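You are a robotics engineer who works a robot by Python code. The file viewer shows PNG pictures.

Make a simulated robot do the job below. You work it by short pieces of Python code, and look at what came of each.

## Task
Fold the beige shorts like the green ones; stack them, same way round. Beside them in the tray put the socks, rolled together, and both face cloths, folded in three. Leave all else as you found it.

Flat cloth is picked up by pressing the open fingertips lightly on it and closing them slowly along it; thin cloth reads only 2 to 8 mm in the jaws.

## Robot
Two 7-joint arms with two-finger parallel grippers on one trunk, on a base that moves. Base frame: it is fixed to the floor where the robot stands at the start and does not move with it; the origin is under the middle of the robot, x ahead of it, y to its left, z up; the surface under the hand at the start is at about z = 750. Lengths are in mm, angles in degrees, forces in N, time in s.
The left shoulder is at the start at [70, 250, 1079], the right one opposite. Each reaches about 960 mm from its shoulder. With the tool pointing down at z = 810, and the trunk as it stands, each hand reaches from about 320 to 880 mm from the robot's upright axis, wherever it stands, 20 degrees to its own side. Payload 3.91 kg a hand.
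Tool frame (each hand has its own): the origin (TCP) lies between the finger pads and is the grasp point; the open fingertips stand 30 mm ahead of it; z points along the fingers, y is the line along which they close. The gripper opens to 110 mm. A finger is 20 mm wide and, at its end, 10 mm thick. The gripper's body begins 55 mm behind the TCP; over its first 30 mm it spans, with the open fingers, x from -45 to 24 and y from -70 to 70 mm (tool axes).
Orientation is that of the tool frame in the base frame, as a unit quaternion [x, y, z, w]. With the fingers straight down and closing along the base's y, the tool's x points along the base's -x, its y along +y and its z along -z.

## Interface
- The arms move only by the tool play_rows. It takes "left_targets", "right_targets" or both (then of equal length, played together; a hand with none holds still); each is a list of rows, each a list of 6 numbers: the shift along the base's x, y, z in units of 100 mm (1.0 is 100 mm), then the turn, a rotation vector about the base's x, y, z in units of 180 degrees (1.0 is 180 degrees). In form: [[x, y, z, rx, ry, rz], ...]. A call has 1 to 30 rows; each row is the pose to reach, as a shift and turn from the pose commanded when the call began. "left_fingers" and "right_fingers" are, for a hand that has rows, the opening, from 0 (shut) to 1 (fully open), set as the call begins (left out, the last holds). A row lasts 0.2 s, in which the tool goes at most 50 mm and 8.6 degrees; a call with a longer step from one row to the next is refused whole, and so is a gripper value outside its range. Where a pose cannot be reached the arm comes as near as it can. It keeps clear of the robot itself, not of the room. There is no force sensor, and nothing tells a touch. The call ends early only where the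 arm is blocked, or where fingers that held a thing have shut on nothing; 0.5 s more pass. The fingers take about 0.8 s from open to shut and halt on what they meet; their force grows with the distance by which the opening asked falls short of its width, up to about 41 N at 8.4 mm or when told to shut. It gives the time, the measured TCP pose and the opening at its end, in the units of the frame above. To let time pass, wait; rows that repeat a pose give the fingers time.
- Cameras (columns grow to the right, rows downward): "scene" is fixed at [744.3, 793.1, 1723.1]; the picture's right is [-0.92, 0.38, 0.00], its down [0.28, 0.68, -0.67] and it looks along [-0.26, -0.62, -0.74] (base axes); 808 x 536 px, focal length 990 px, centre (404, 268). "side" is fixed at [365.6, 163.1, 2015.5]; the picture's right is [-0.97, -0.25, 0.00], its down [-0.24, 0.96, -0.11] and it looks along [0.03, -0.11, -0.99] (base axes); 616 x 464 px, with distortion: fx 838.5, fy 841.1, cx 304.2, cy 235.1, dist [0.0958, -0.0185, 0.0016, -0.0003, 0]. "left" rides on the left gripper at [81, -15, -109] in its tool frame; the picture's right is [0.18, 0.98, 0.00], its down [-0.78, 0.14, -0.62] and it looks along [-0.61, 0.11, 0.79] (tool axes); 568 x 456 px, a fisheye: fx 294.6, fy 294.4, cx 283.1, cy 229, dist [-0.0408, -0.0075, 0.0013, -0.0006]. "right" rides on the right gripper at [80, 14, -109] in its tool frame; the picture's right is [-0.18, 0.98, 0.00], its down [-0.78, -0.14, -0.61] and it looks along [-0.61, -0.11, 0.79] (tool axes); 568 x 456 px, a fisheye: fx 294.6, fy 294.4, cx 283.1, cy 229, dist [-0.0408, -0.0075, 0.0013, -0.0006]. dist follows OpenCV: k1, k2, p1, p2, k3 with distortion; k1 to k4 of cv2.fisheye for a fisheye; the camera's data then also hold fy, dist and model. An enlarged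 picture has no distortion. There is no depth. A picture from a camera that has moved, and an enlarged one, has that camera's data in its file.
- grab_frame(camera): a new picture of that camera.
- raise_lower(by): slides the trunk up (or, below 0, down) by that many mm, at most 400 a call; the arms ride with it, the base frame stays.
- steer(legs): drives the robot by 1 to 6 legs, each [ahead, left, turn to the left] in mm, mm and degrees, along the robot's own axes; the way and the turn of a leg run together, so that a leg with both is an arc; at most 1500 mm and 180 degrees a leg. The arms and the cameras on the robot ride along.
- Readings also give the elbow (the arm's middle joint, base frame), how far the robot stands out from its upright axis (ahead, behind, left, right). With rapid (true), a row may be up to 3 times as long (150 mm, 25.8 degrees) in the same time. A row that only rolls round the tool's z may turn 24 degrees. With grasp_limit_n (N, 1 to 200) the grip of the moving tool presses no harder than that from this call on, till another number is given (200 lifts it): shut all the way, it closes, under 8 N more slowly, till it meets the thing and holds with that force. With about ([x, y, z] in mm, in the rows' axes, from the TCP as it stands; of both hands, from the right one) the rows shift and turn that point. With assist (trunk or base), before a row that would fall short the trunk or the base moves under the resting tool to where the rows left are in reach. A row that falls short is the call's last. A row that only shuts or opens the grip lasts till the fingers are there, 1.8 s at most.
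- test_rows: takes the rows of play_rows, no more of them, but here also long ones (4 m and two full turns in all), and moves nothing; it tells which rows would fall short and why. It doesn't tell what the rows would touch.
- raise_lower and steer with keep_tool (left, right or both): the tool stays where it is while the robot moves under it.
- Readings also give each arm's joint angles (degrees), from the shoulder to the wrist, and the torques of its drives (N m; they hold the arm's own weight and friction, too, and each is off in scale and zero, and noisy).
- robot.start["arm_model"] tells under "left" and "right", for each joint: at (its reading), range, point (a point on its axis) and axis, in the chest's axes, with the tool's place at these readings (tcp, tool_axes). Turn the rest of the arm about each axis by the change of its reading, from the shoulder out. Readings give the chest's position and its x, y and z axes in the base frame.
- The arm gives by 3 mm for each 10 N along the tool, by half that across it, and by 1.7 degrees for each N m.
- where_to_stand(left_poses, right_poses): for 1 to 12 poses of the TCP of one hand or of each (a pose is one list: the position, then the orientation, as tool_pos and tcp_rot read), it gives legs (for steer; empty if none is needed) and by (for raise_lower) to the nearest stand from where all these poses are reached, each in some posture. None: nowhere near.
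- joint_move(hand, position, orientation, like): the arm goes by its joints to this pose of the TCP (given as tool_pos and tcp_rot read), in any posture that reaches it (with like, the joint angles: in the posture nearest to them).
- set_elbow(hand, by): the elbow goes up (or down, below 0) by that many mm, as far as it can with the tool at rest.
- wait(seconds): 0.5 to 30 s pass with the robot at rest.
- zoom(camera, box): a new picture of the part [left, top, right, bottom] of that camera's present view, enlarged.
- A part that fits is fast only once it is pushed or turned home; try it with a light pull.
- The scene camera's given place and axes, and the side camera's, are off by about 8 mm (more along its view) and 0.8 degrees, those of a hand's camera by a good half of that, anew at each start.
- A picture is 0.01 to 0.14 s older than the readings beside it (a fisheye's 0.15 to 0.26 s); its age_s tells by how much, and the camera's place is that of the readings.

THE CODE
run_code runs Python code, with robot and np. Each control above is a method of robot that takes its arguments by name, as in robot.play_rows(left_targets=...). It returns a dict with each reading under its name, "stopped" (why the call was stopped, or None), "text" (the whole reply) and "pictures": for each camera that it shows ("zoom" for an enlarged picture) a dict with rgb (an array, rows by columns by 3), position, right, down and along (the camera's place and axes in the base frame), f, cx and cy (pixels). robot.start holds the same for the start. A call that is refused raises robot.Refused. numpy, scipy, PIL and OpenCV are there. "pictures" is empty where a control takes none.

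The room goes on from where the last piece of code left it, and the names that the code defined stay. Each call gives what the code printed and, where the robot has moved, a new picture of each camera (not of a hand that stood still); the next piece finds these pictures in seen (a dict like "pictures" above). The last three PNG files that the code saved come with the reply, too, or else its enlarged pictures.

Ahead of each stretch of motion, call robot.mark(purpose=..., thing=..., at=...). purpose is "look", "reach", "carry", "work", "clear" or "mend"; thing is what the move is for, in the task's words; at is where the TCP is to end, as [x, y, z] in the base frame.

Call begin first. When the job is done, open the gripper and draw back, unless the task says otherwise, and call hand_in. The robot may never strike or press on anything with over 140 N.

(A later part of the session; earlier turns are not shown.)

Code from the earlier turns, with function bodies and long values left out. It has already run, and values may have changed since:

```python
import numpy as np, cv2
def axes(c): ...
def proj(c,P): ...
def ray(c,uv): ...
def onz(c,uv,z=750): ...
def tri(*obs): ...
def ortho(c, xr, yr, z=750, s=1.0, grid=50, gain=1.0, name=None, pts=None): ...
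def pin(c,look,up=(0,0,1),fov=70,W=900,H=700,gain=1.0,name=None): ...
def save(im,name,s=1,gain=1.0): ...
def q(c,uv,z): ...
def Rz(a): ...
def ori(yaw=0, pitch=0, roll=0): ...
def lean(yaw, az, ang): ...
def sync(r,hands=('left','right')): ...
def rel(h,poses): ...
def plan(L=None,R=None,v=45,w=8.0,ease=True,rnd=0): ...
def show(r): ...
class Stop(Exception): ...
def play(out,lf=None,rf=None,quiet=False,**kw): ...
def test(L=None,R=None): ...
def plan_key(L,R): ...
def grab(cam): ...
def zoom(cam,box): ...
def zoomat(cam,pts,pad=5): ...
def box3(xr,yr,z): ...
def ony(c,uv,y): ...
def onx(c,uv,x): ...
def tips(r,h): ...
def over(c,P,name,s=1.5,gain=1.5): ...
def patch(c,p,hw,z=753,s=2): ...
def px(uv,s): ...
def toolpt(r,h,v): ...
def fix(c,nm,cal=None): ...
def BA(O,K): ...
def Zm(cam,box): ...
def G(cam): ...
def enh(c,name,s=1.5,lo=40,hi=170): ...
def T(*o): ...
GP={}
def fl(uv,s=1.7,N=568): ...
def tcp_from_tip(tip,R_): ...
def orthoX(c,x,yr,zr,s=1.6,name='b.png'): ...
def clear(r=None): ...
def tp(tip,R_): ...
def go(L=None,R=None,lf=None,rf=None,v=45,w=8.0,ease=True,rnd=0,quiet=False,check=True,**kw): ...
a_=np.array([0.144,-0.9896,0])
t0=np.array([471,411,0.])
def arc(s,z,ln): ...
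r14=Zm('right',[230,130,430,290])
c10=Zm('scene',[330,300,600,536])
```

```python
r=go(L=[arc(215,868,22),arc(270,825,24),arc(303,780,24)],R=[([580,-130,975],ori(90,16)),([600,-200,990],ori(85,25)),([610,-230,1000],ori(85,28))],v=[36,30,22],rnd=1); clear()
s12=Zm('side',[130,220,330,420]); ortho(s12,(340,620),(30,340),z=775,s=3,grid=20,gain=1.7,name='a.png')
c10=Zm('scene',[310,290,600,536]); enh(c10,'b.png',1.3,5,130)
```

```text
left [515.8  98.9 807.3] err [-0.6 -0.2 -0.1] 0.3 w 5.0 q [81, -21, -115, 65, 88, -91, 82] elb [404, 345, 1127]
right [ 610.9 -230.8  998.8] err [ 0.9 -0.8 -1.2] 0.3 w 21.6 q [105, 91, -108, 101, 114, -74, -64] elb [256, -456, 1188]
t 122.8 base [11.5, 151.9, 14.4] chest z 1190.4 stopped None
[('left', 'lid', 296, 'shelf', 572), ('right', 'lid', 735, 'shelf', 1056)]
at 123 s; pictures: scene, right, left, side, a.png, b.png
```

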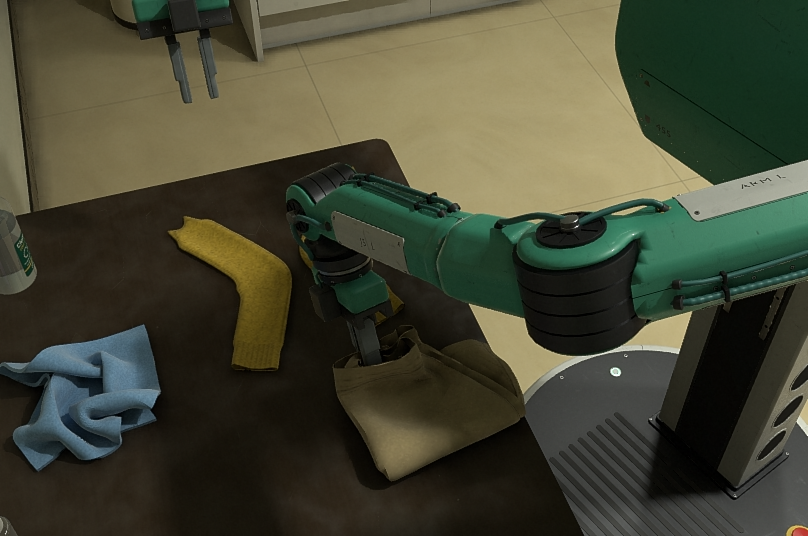

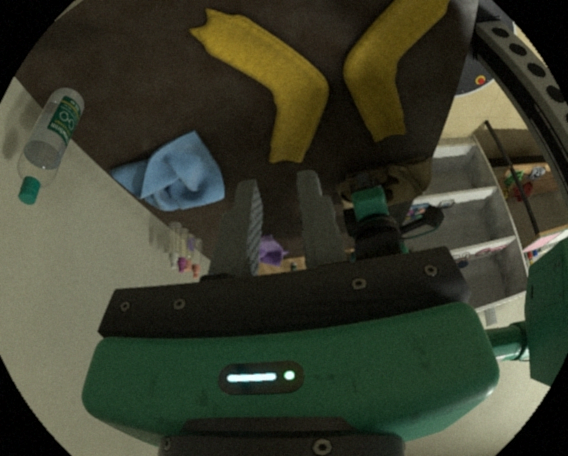

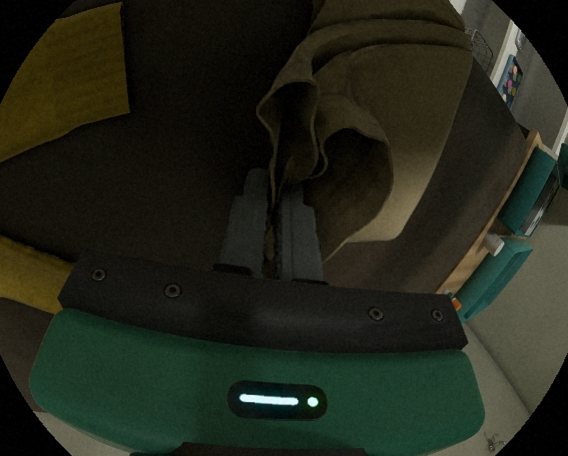

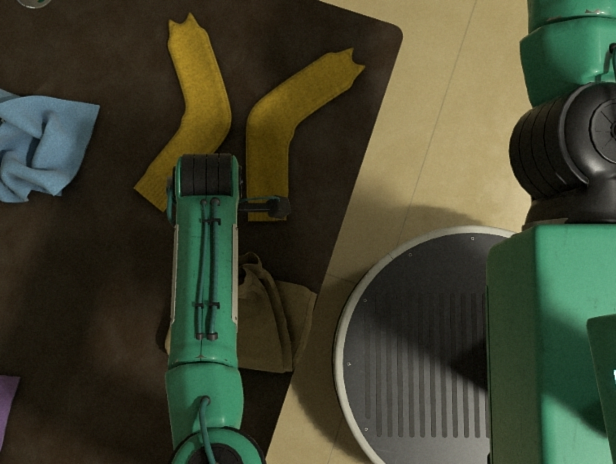

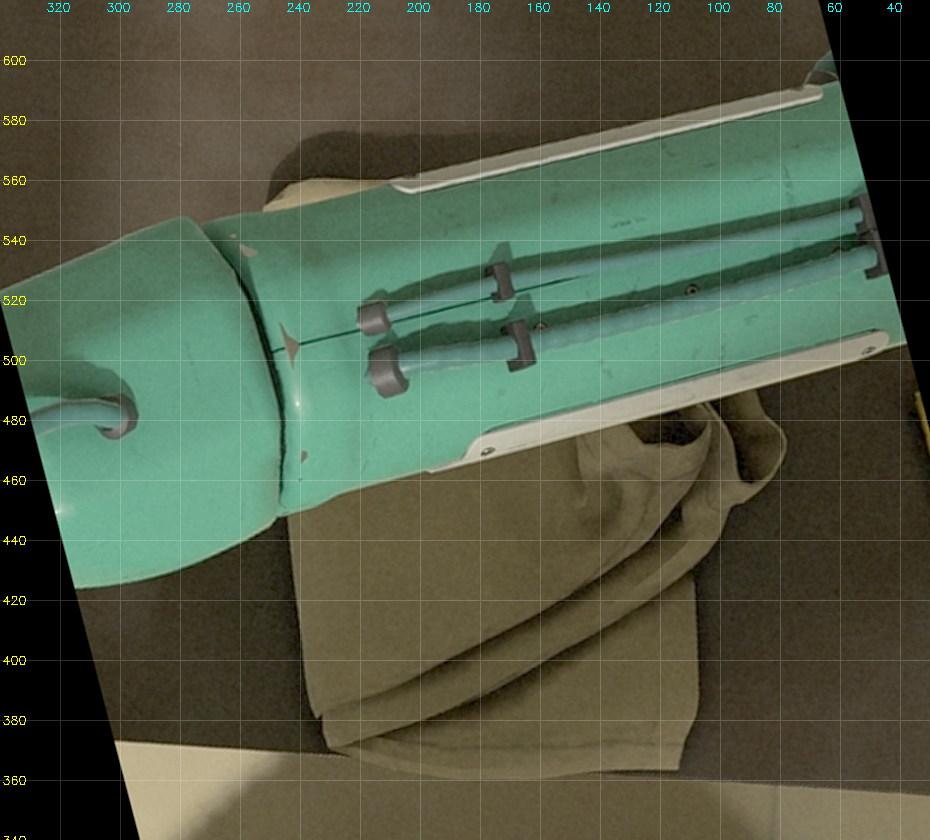

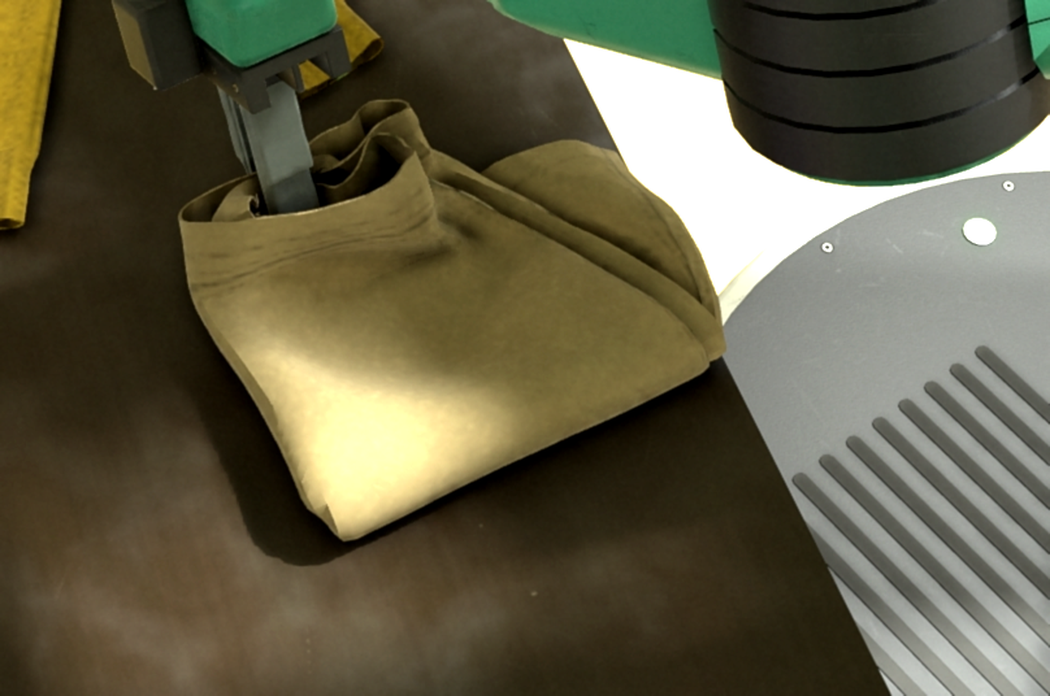

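```python
robot.mark(purpose='clear',thing='beige shorts',at=[520,70,860])
r=go(L=[arc(303,783,24)],lf=0.17,quiet=True)
r=go(L=[arc(325,795,19),arc(345,815,12),arc(335,865,6),([470,330,900],lean(8,-82,20))],v=[20,20,35,45],rnd=1); clear()
s12=Zm('side',[130,220,330,420]); ortho(s12,(340,620),(30,340),z=775,s=3,grid=20,gain=1.7,name='a.png')
c10=Zm('scene',[310,290,600,536]); enh(c10,'b.png',1.3,5,130)
```

```text
left [469.8 329.8 900.2] err [-0.2 -0.2  0.2] 0.3 w 19.0 q [83, 37, -100, 113, 87, -61, 69] elb [277, 711, 1149]
right [ 610.5 -230.6  999.1] err [ 0.5 -0.6 -0.9] 0.3 w 21.6 q [105, 91, -108, 101, 114, -74, -65] elb [256, -456, 1189]
t 126.4 base [11.5, 151.9, 14.4] chest z 1190.7 stopped None
[('left', 'lid', 134, 'shelf', 269), ('right', 'lid', 734, 'shelf', 1054)]
at 126 s; pictures: scene, left, side, a.png, b.png
```

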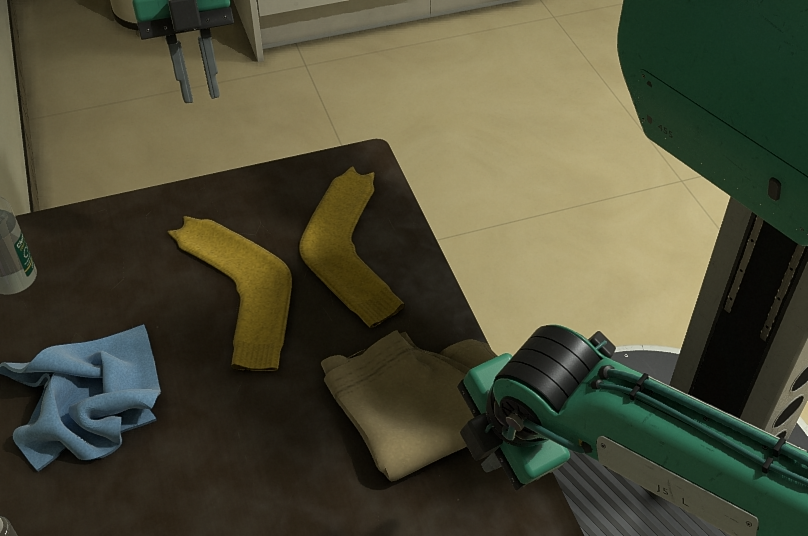

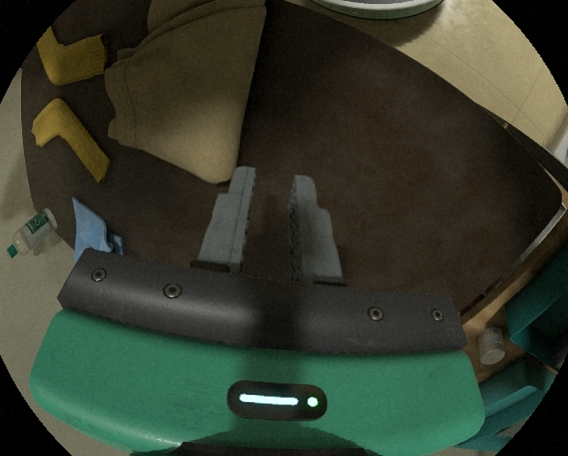

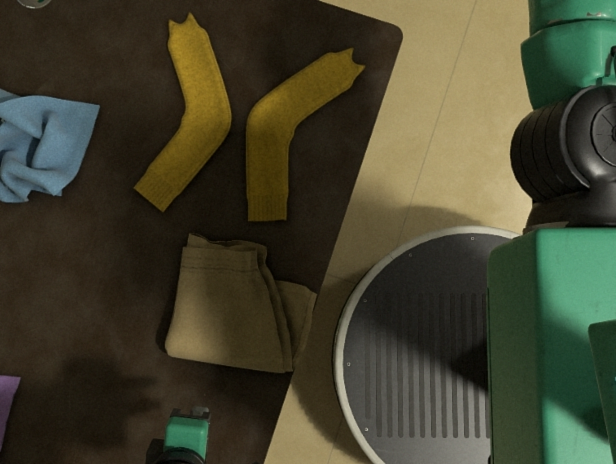

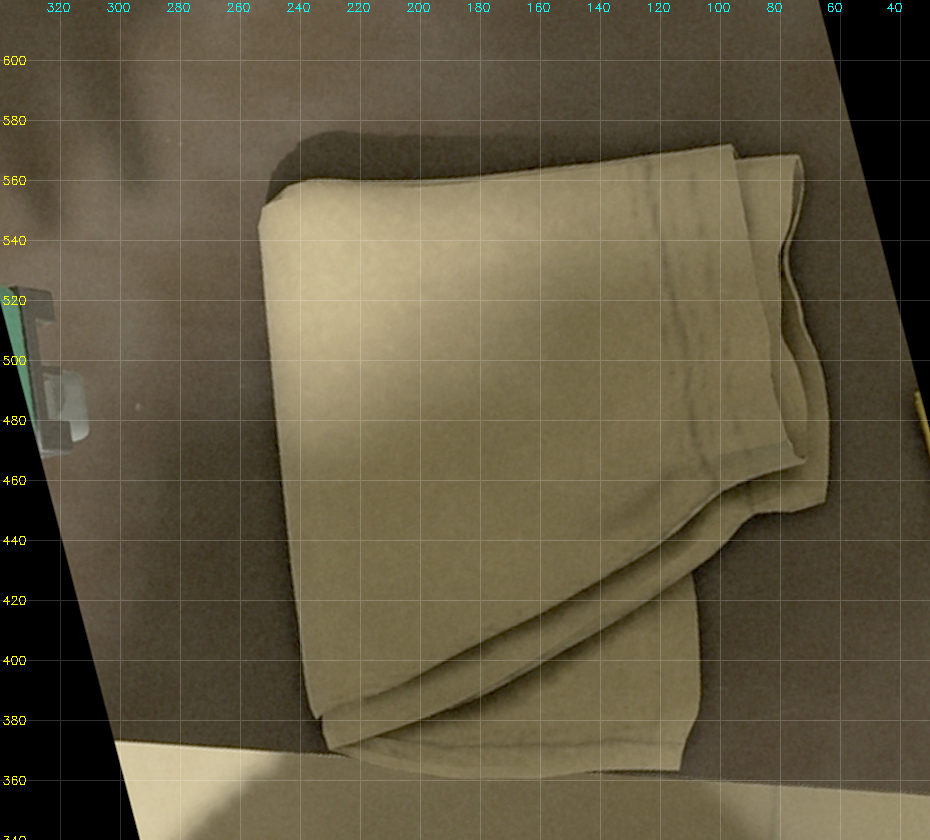

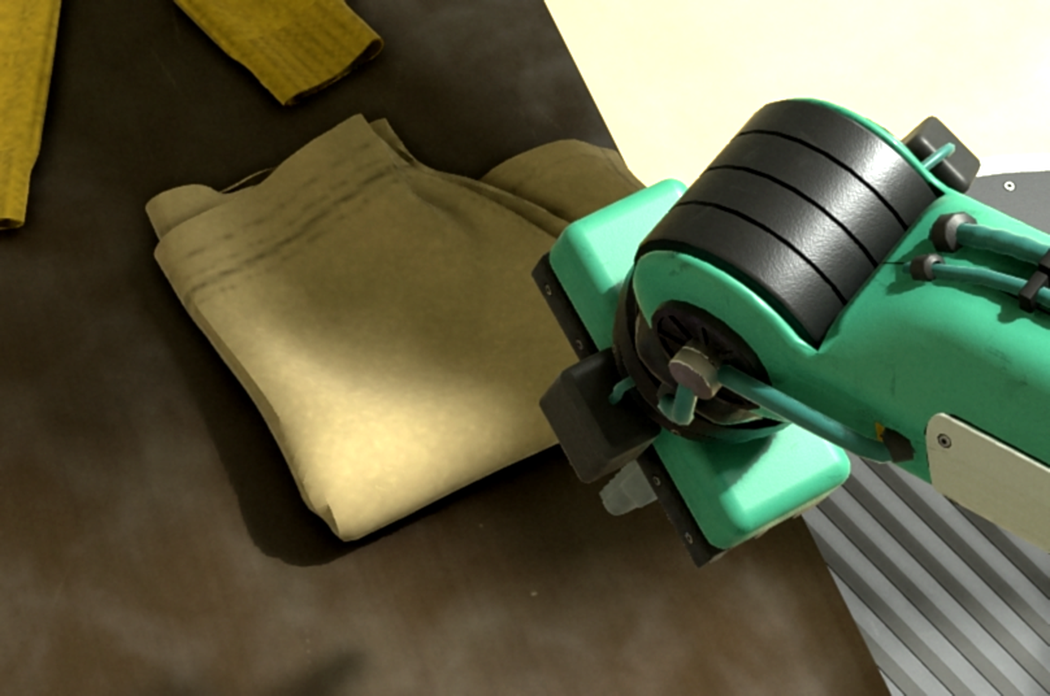

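```python
u_=np.array([0.118,-0.993,0]); f0=np.array([472,245.5,0])
def sc(s,z,tl): return tp(f0+u_*s+[0,0,z],lean(6.8,-83.2,tl))
robot.mark(purpose='reach',thing='beige shorts',at=list(sc(19,761.5,16)[0]))
r=go(L=[sc(19,815,16)],lf=0.55,v=40); clear()
print(T((s12,proj(s12,[545,253,775])*1.0,1),(c10,(345,535),1.3)))
```

```text
left [473.1 235.1 844.2] err [-0.2  0.3  0.4] 0.3 w 60.5 q [80, 21, -103, 107, 78, -61, 80] elb [344, 627, 1117]
right [ 610.6 -230.   999.3] err [ 0.6  0.  -0.7] 0.3 w 21.6 q [105, 91, -108, 101, 114, -74, -64] elb [256, -456, 1188]
t 127.6 base [11.5, 152.0, 14.4] chest z 1189.9 stopped None
[('left', 'lid', 120, 'shelf', 353), ('right', 'lid', 734, 'shelf', 1054)]
(array([548., 254., 760.]), [0.8, 0.8])
at 128 s; pictures: scene, left, side
```

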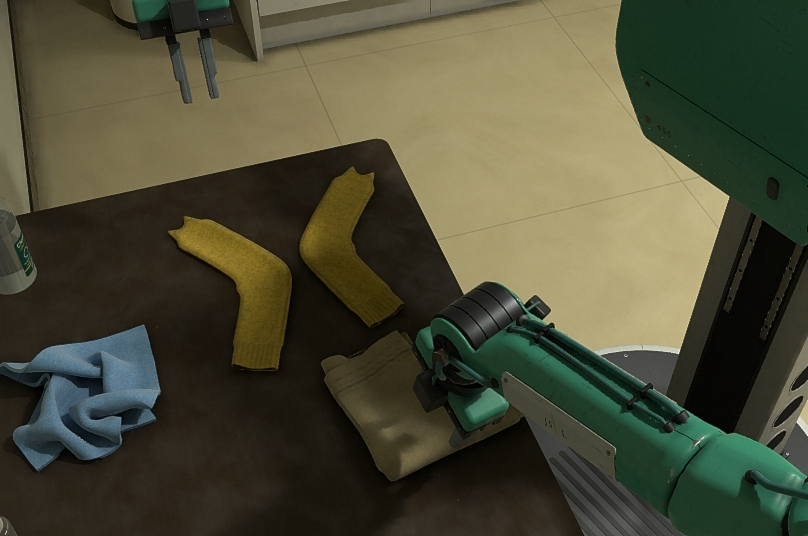

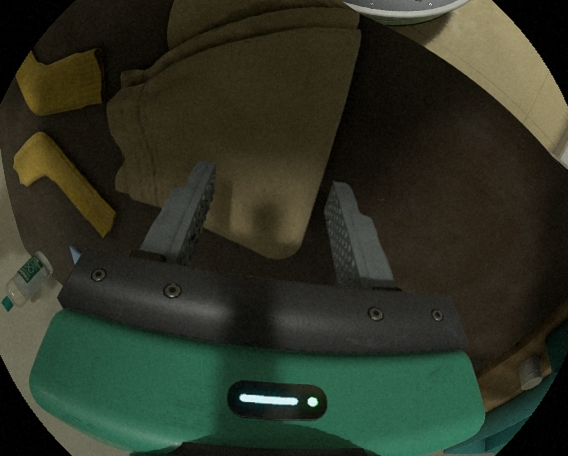

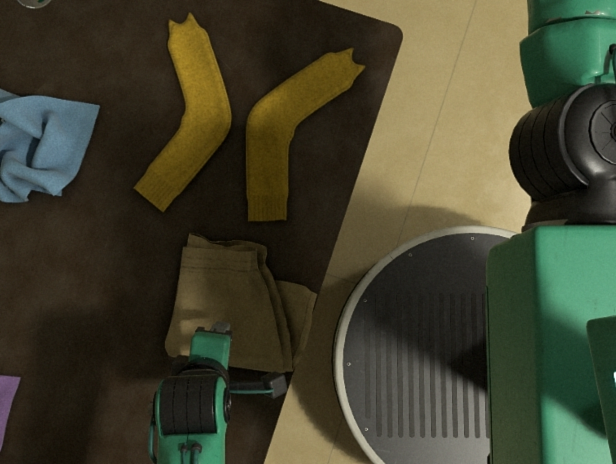

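```python
r=robot.set_elbow(hand='left',by=100); sync(r,())
r=go(L=[sc(19,761.5,16)],v=22); clear()
l20=Zm('left',[150,90,400,270]); enh(l20,'a.png',1.3,5,130)
```

```text
left [472.6 234.2 791. ] err [-0.7 -0.6  0.7] 0.3 w 60.5 q [90, 13, -124, 103, 84, -41, 83] elb [376, 584, 1179]
right [ 610.4 -230.   999.2] err [ 0.4  0.  -0.8] 0.3 w 21.6 q [105, 91, -108, 101, 114, -74, -65] elb [256, -456, 1188]
t 129.9 base [11.5, 152.0, 14.4] chest z 1190.1 stopped None
[('left', 'lid', 175, 'shelf', 397), ('right', 'lid', 734, 'shelf', 1054)]
at 130 s; pictures: scene, left, side, a.png
```

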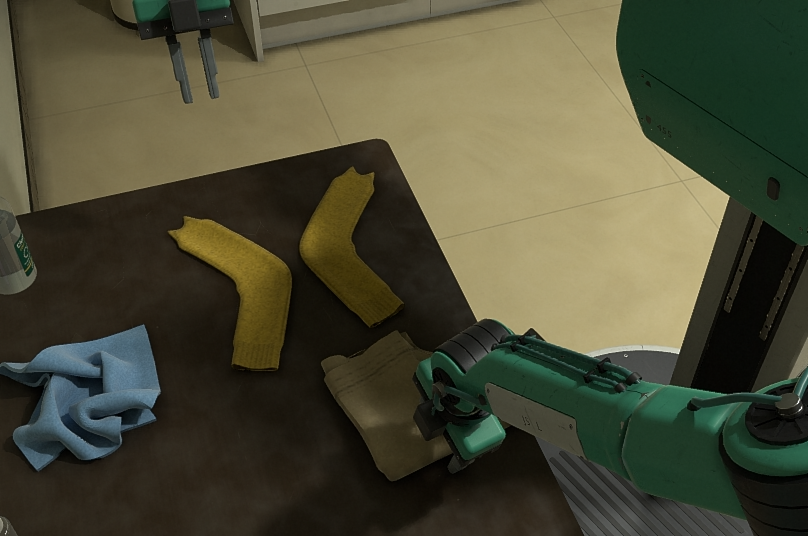

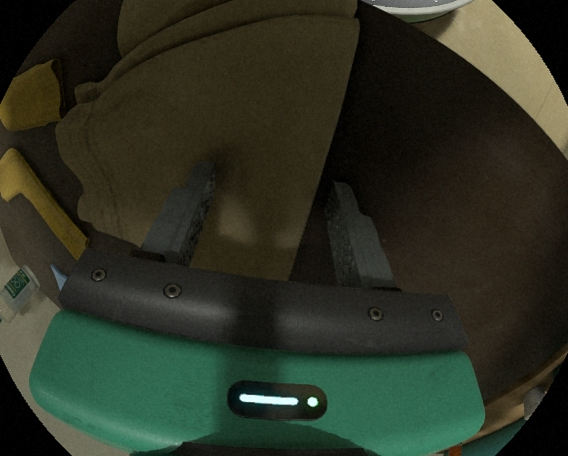

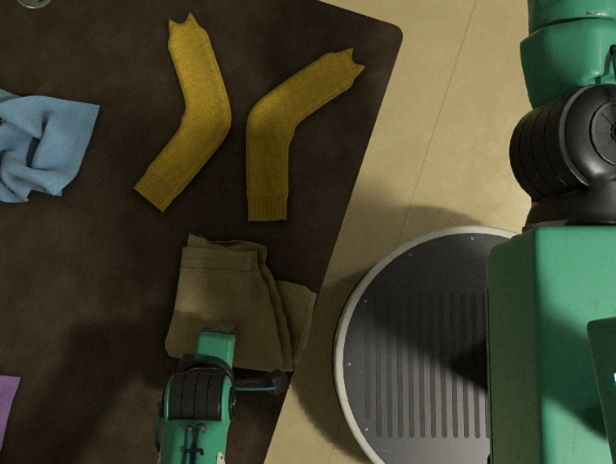

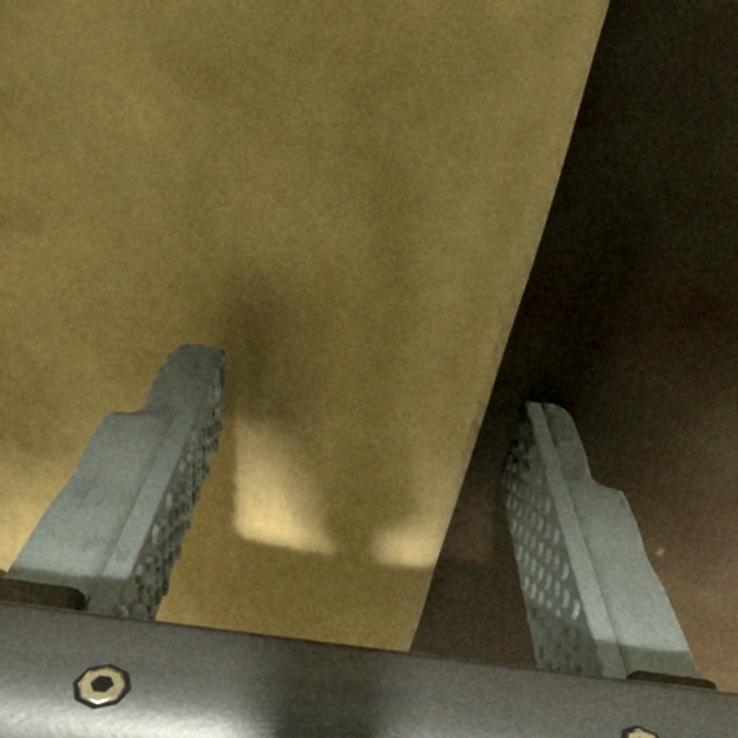

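```python
r=go(L=[sc(19,756.5,9)],quiet=True)
out={'left':[sc(s,z,tl) for s,z,tl in ((22,756.5,10),(28,756.5,13),(34,756.5,17),(39,756.3,22),(41,756,26),(41,756,26))]}
r=play(out,lf=0,grasp_limit_n=40); clear()
l20=Zm('left',[150,90,400,270]); enh(l20,'a.png',1.3,5,130)
c10=Zm('scene',[310,320,560,520]); enh(c10,'b.png',1.3,5,130)
```

```text
left [475.2 218.  784.4] err [-0.1  0.2  1.4] 0.4 w 9.0 q [86, 16, -122, 102, 84, -33, 78] elb [365, 602, 1151]
right [ 610.5 -230.5  999. ] err [ 0.5 -0.5 -1. ] 0.3 w 21.6 q [105, 91, -108, 101, 114, -74, -65] elb [256, -456, 1189]
t 132.1 base [11.5, 151.9, 14.4] chest z 1191.2 stopped None
[('left', 'lid', 143, 'shelf', 378), ('right', 'lid', 735, 'shelf', 1055)]
at 132 s; pictures: scene, left, side, a.png, b.png
```

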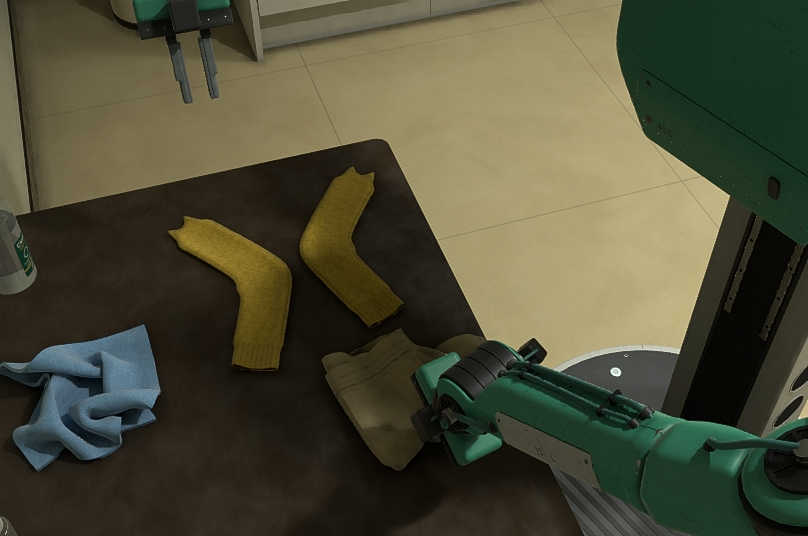

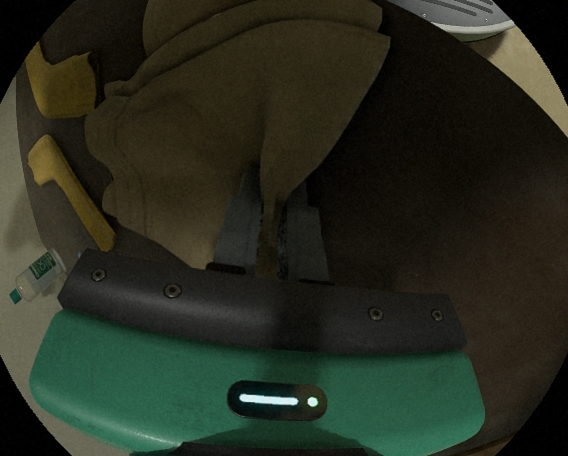

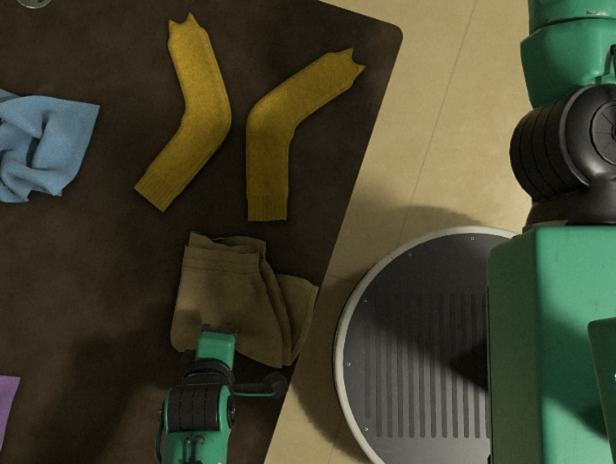

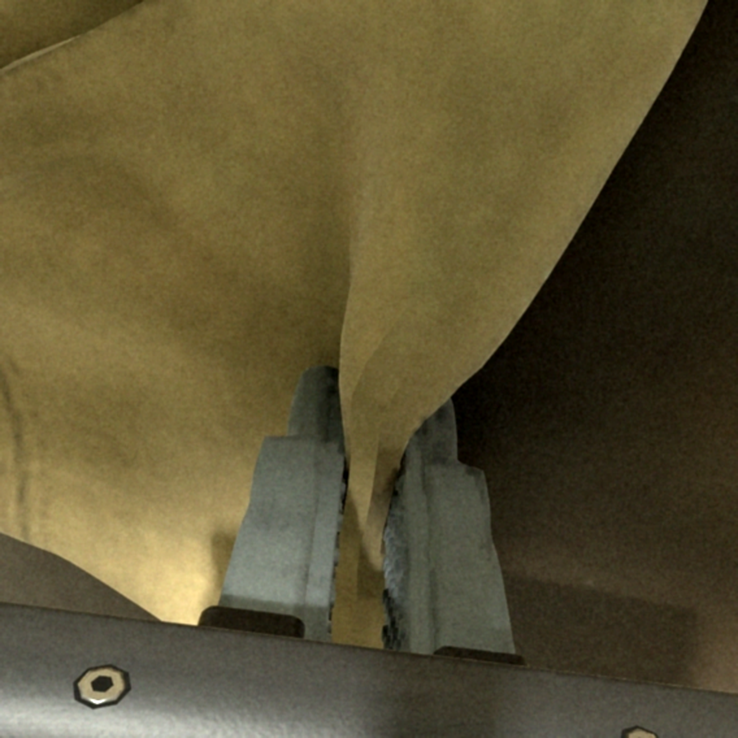

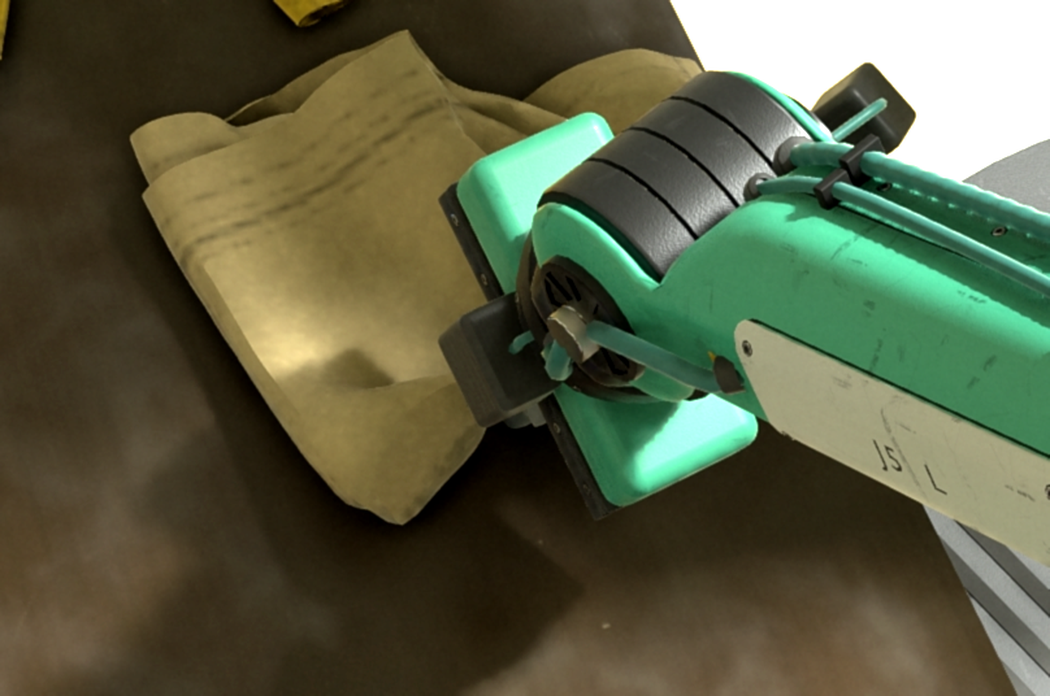

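```python
robot.mark(purpose='carry',thing='beige shorts',at=[560,260,1090])
r=go(L=[tp((480,185,810),lean(6.8,-83,20)),tp((486,165,890),lean(6.8,-83,10)),tp((510,190,980),lean(15,-75,5)),tp((560,260,1060),lean(35,-55,5))],v=[22,26,34,38],rnd=1); clear()
c10=Zm('scene',[220,200,560,536]); enh(c10,'b.png',1.3,5,130)
r15=Zm('right',[190,100,450,290]); enh(r15,'a.png',1.3,5,130)
```

```text
left [ 558.7  261.8 1091. ] err [ 0.2 -0.3  1.1] 0.2 w 8.5 q [115, 14, -108, 94, 114, -72, 94] elb [340, 578, 1353]
right [ 610.7 -230.3  999.2] err [ 0.7 -0.3 -0.8] 0.3 w 21.6 q [105, 91, -108, 101, 114, -74, -64] elb [256, -456, 1188]
t 135.1 base [11.5, 151.9, 14.4] chest z 1189.5 stopped None
[('left', 'lid', 327, 'shelf', 409), ('right', 'lid', 734, 'shelf', 1055)]
at 136 s; pictures: scene, left, side, b.png, a.png
```

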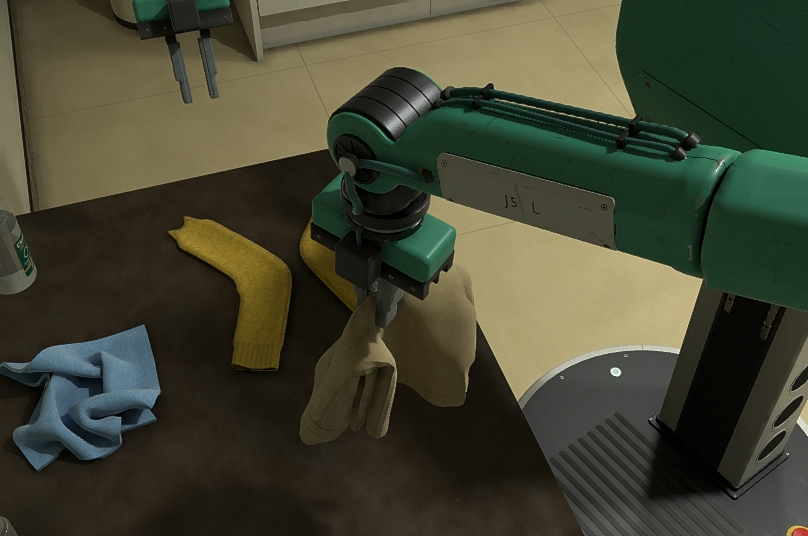

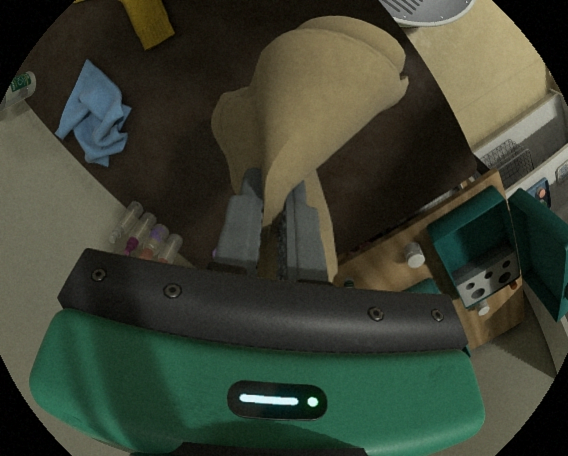

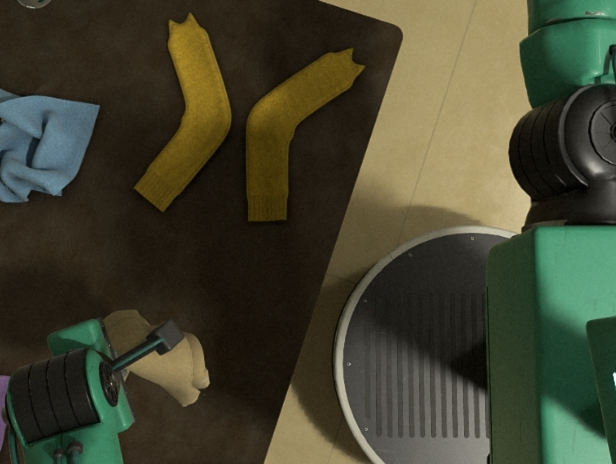

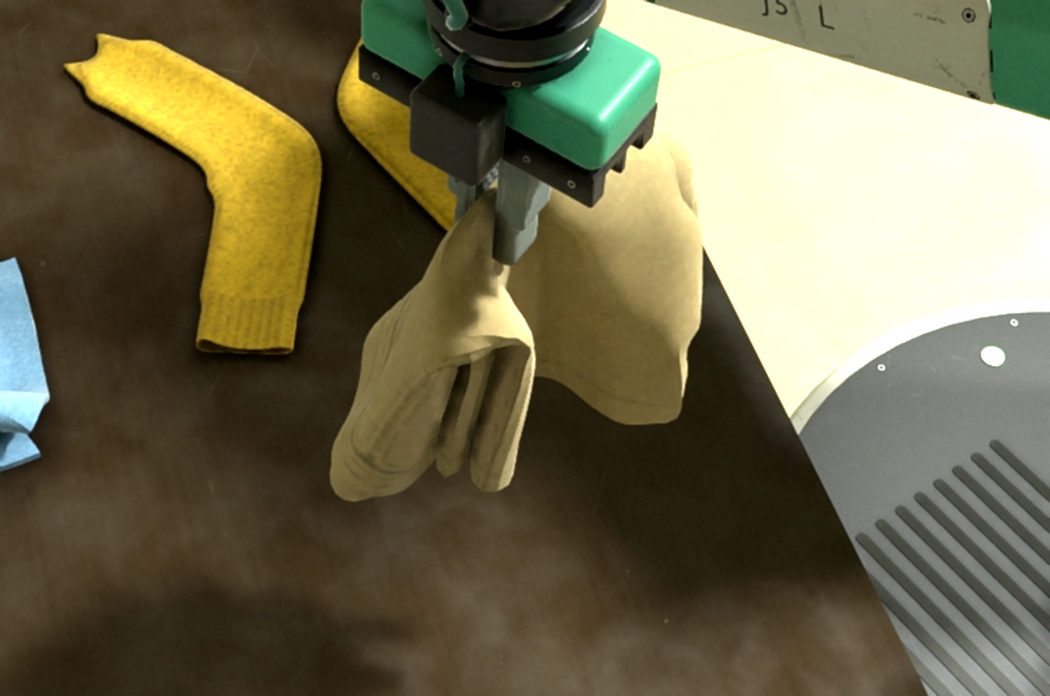

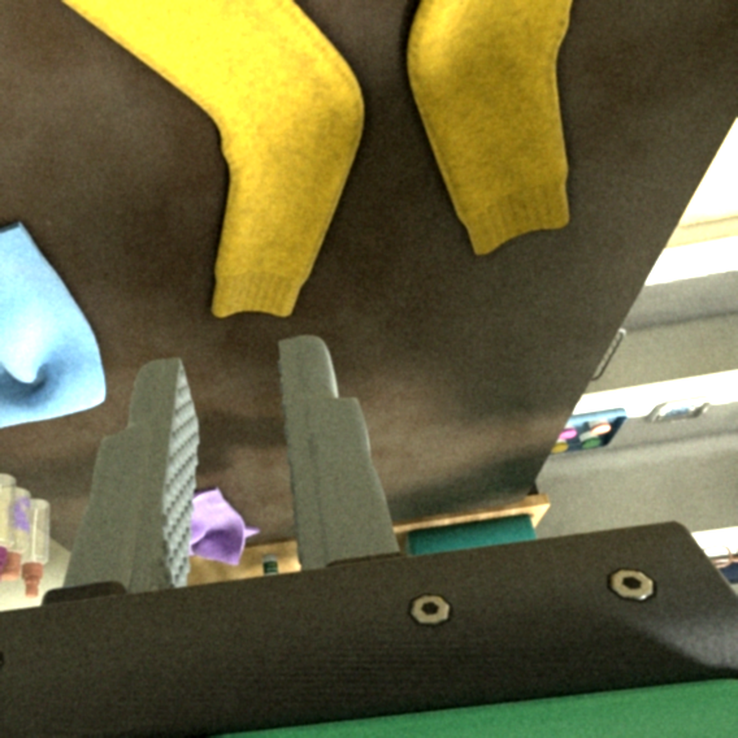

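```python
robot.mark(purpose='carry',thing='beige shorts',at=[690,1084,820])
r=robot.raise_lower(by=70,keep_tool='left'); sync(r); show(r)
r=robot.steer(legs=[[120,136,-29]],keep_tool='left'); sync(r); show(r); clear()
def tr(x,z,ln,y=None): return tp((x,1085-(x-672)*0.07 if y is None else y,z),lean(86,-4,ln))
test(L=[tp((680,600,1060),lean(65,-25,10)),tp((760,900,1040),lean(82,-8,25)),tr(835,975,33),tr(700,797,27)])
```

```text
left [ 558.4  261.3 1089.6] err [0. 0. 0.] 0.0 w 8.5 q [111, 13, -113, 96, 109, -66, 96] elb [355, 575, 1394]
right [ 610.8 -230.5 1068.6] err [0. 0. 0.] 0.0 w 21.6 q [105, 91, -108, 101, 114, -74, -64] elb [256, -456, 1258]
t 138.4 base [11.5, 151.9, 14.4] chest z 1259.8 stopped None
left [ 560.2  255.3 1090.5] err [0. 0. 0.] 0.0 w 8.5 q [123, 28, -121, 128, 101, -59, 140] elb [603, 599, 1446]
right [ 469.7 -344.8 1068.9] err [0. 0. 0.] 0.0 w 21.6 q [105, 91, -108, 101, 114, -74, -65] elb [50, -370, 1258]
t 143.2 base [131.0, 279.9, -14.5] chest z 1260.3 stopped None
[('left', 'lid', 295, 'shelf', 442), ('right', 'lid', 673, 'shelf', 960)]
every row is in reach
at 144 s; pictures: scene, right, left, side
```

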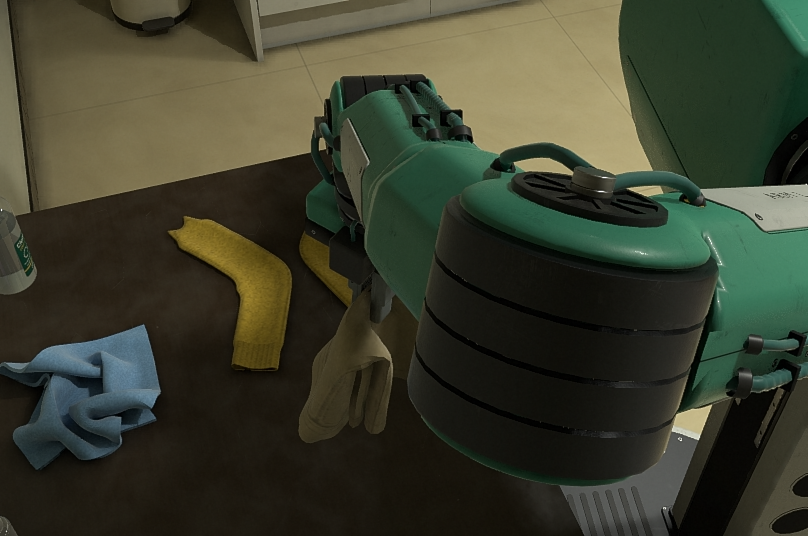

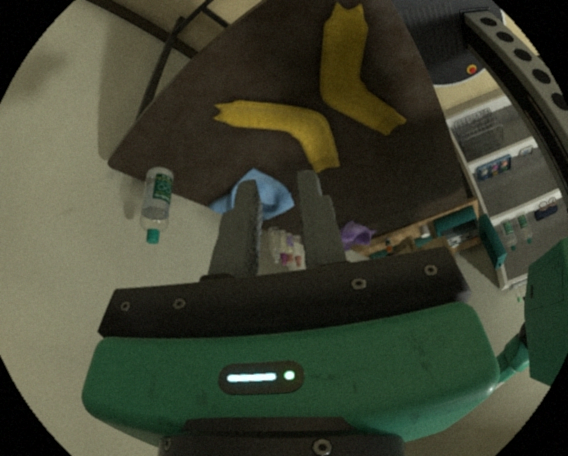

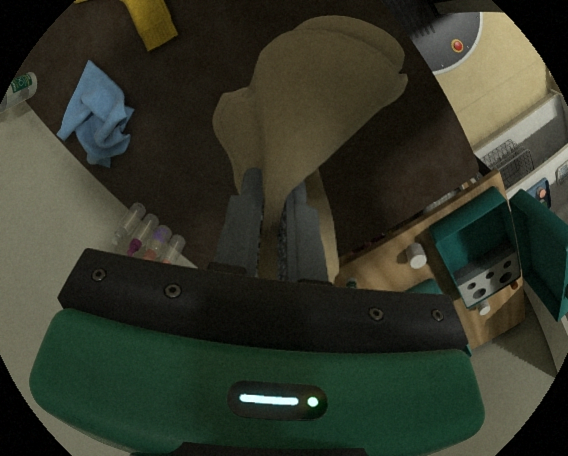

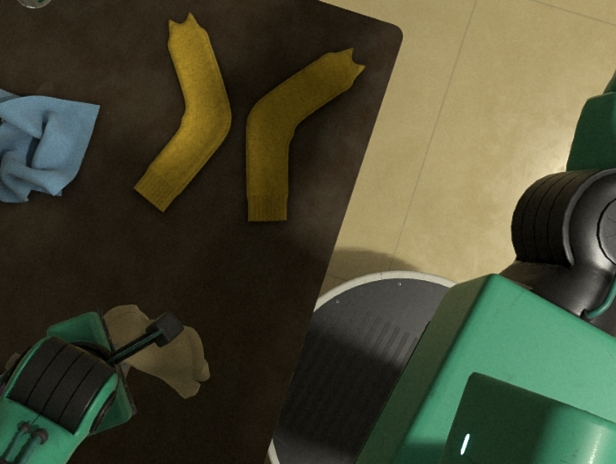

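```python
r=go(L=[tp((680,600,1060),lean(62,-28,10)),tp((765,900,1045),lean(82,-8,22)),tr(815,1005,28)],v=[44,44,32],rnd=2); clear()
L5=G('left'); save(L5,'a.png',s=1.8,gain=1.7)
```

```text
left [ 801.8 1078.1 1030.2] err [ 0.8  2.1 -1.3] 0.3 w 8.0 q [104, 85, -121, 41, 122, -57, 48] elb [409, 878, 1262]
right [ 470.3 -342.3 1070.1] err [0.6 2.5 1.2] 0.1 w 21.6 q [104, 90, -107, 101, 114, -74, -65] elb [51, -370, 1259]
t 150.8 base [130.9, 279.9, -14.5] chest z 1260.2 stopped None
[('left', 'lid', 270, 'shelf', 118), ('right', 'lid', 670, 'shelf', 957)]
at 151 s; pictures: scene, left, side, a.png
```

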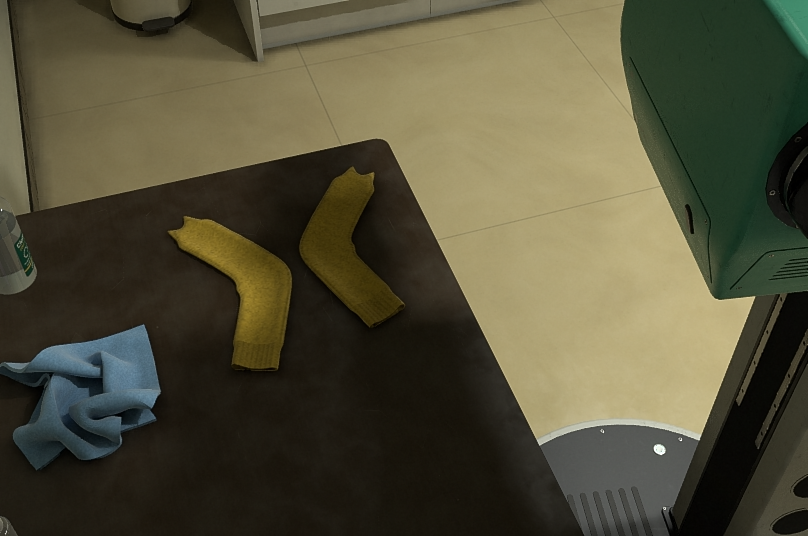

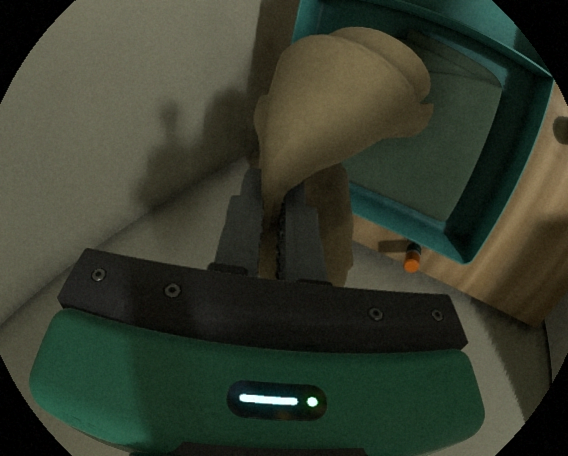

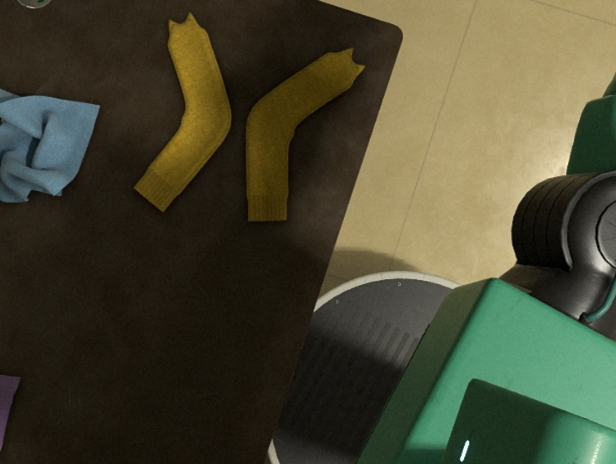

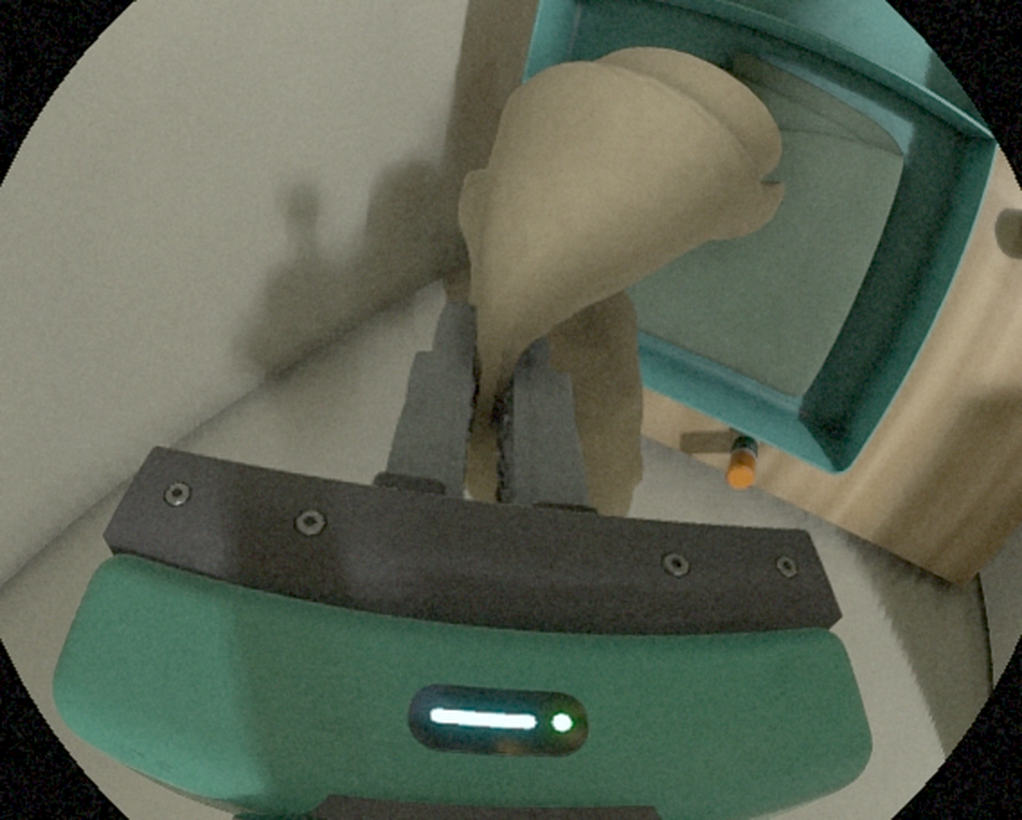

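```python
l21=Zm('left',[330,10,560,290]); ortho(l21,(580,860),(900,1260),z=784,s=2.6,grid=20,gain=1.8,name='a.png',pts=[GP[k][0] for k in ('fold centre','fold side','hem outer top','hem outer low')])
```

```text
at 153 s; pictures: a.png
```

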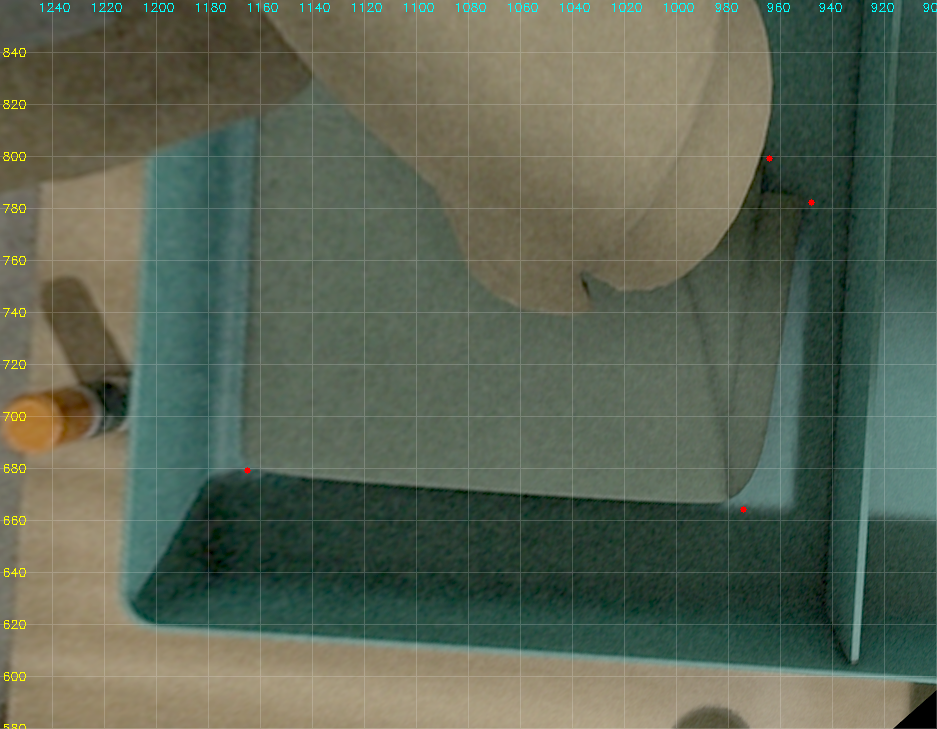

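```python
def tr(x,z,ln): return tp((x,1080-(x-700)*0.07,z),lean(86,-4,ln))
r=go(L=[tr(848,965,33),tr(840,932,35),tr(800,890,38),tr(762,858,38)],v=26,rnd=1); clear()
L5=G('left'); save(L5,'a.png',s=1.8,gain=1.7)
```

```text
left [ 743.4 1077.4  881.5] err [-0.2  0.5 -0.1] 0.4 w 7.8 q [13, 87, -57, 47, 166, -34, 18] elb [378, 887, 1225]
right [ 470.3 -342.6 1070. ] err [0.6 2.2 1.1] 0.1 w 21.6 q [104, 90, -107, 101, 115, -74, -65] elb [52, -370, 1258]
t 155.8 base [130.9, 279.9, -14.5] chest z 1259.8 stopped None
[('left', 'lid', 201, 'shelf', 90), ('right', 'lid', 670, 'shelf', 957)]
at 156 s; pictures: scene, left, side, a.png
```

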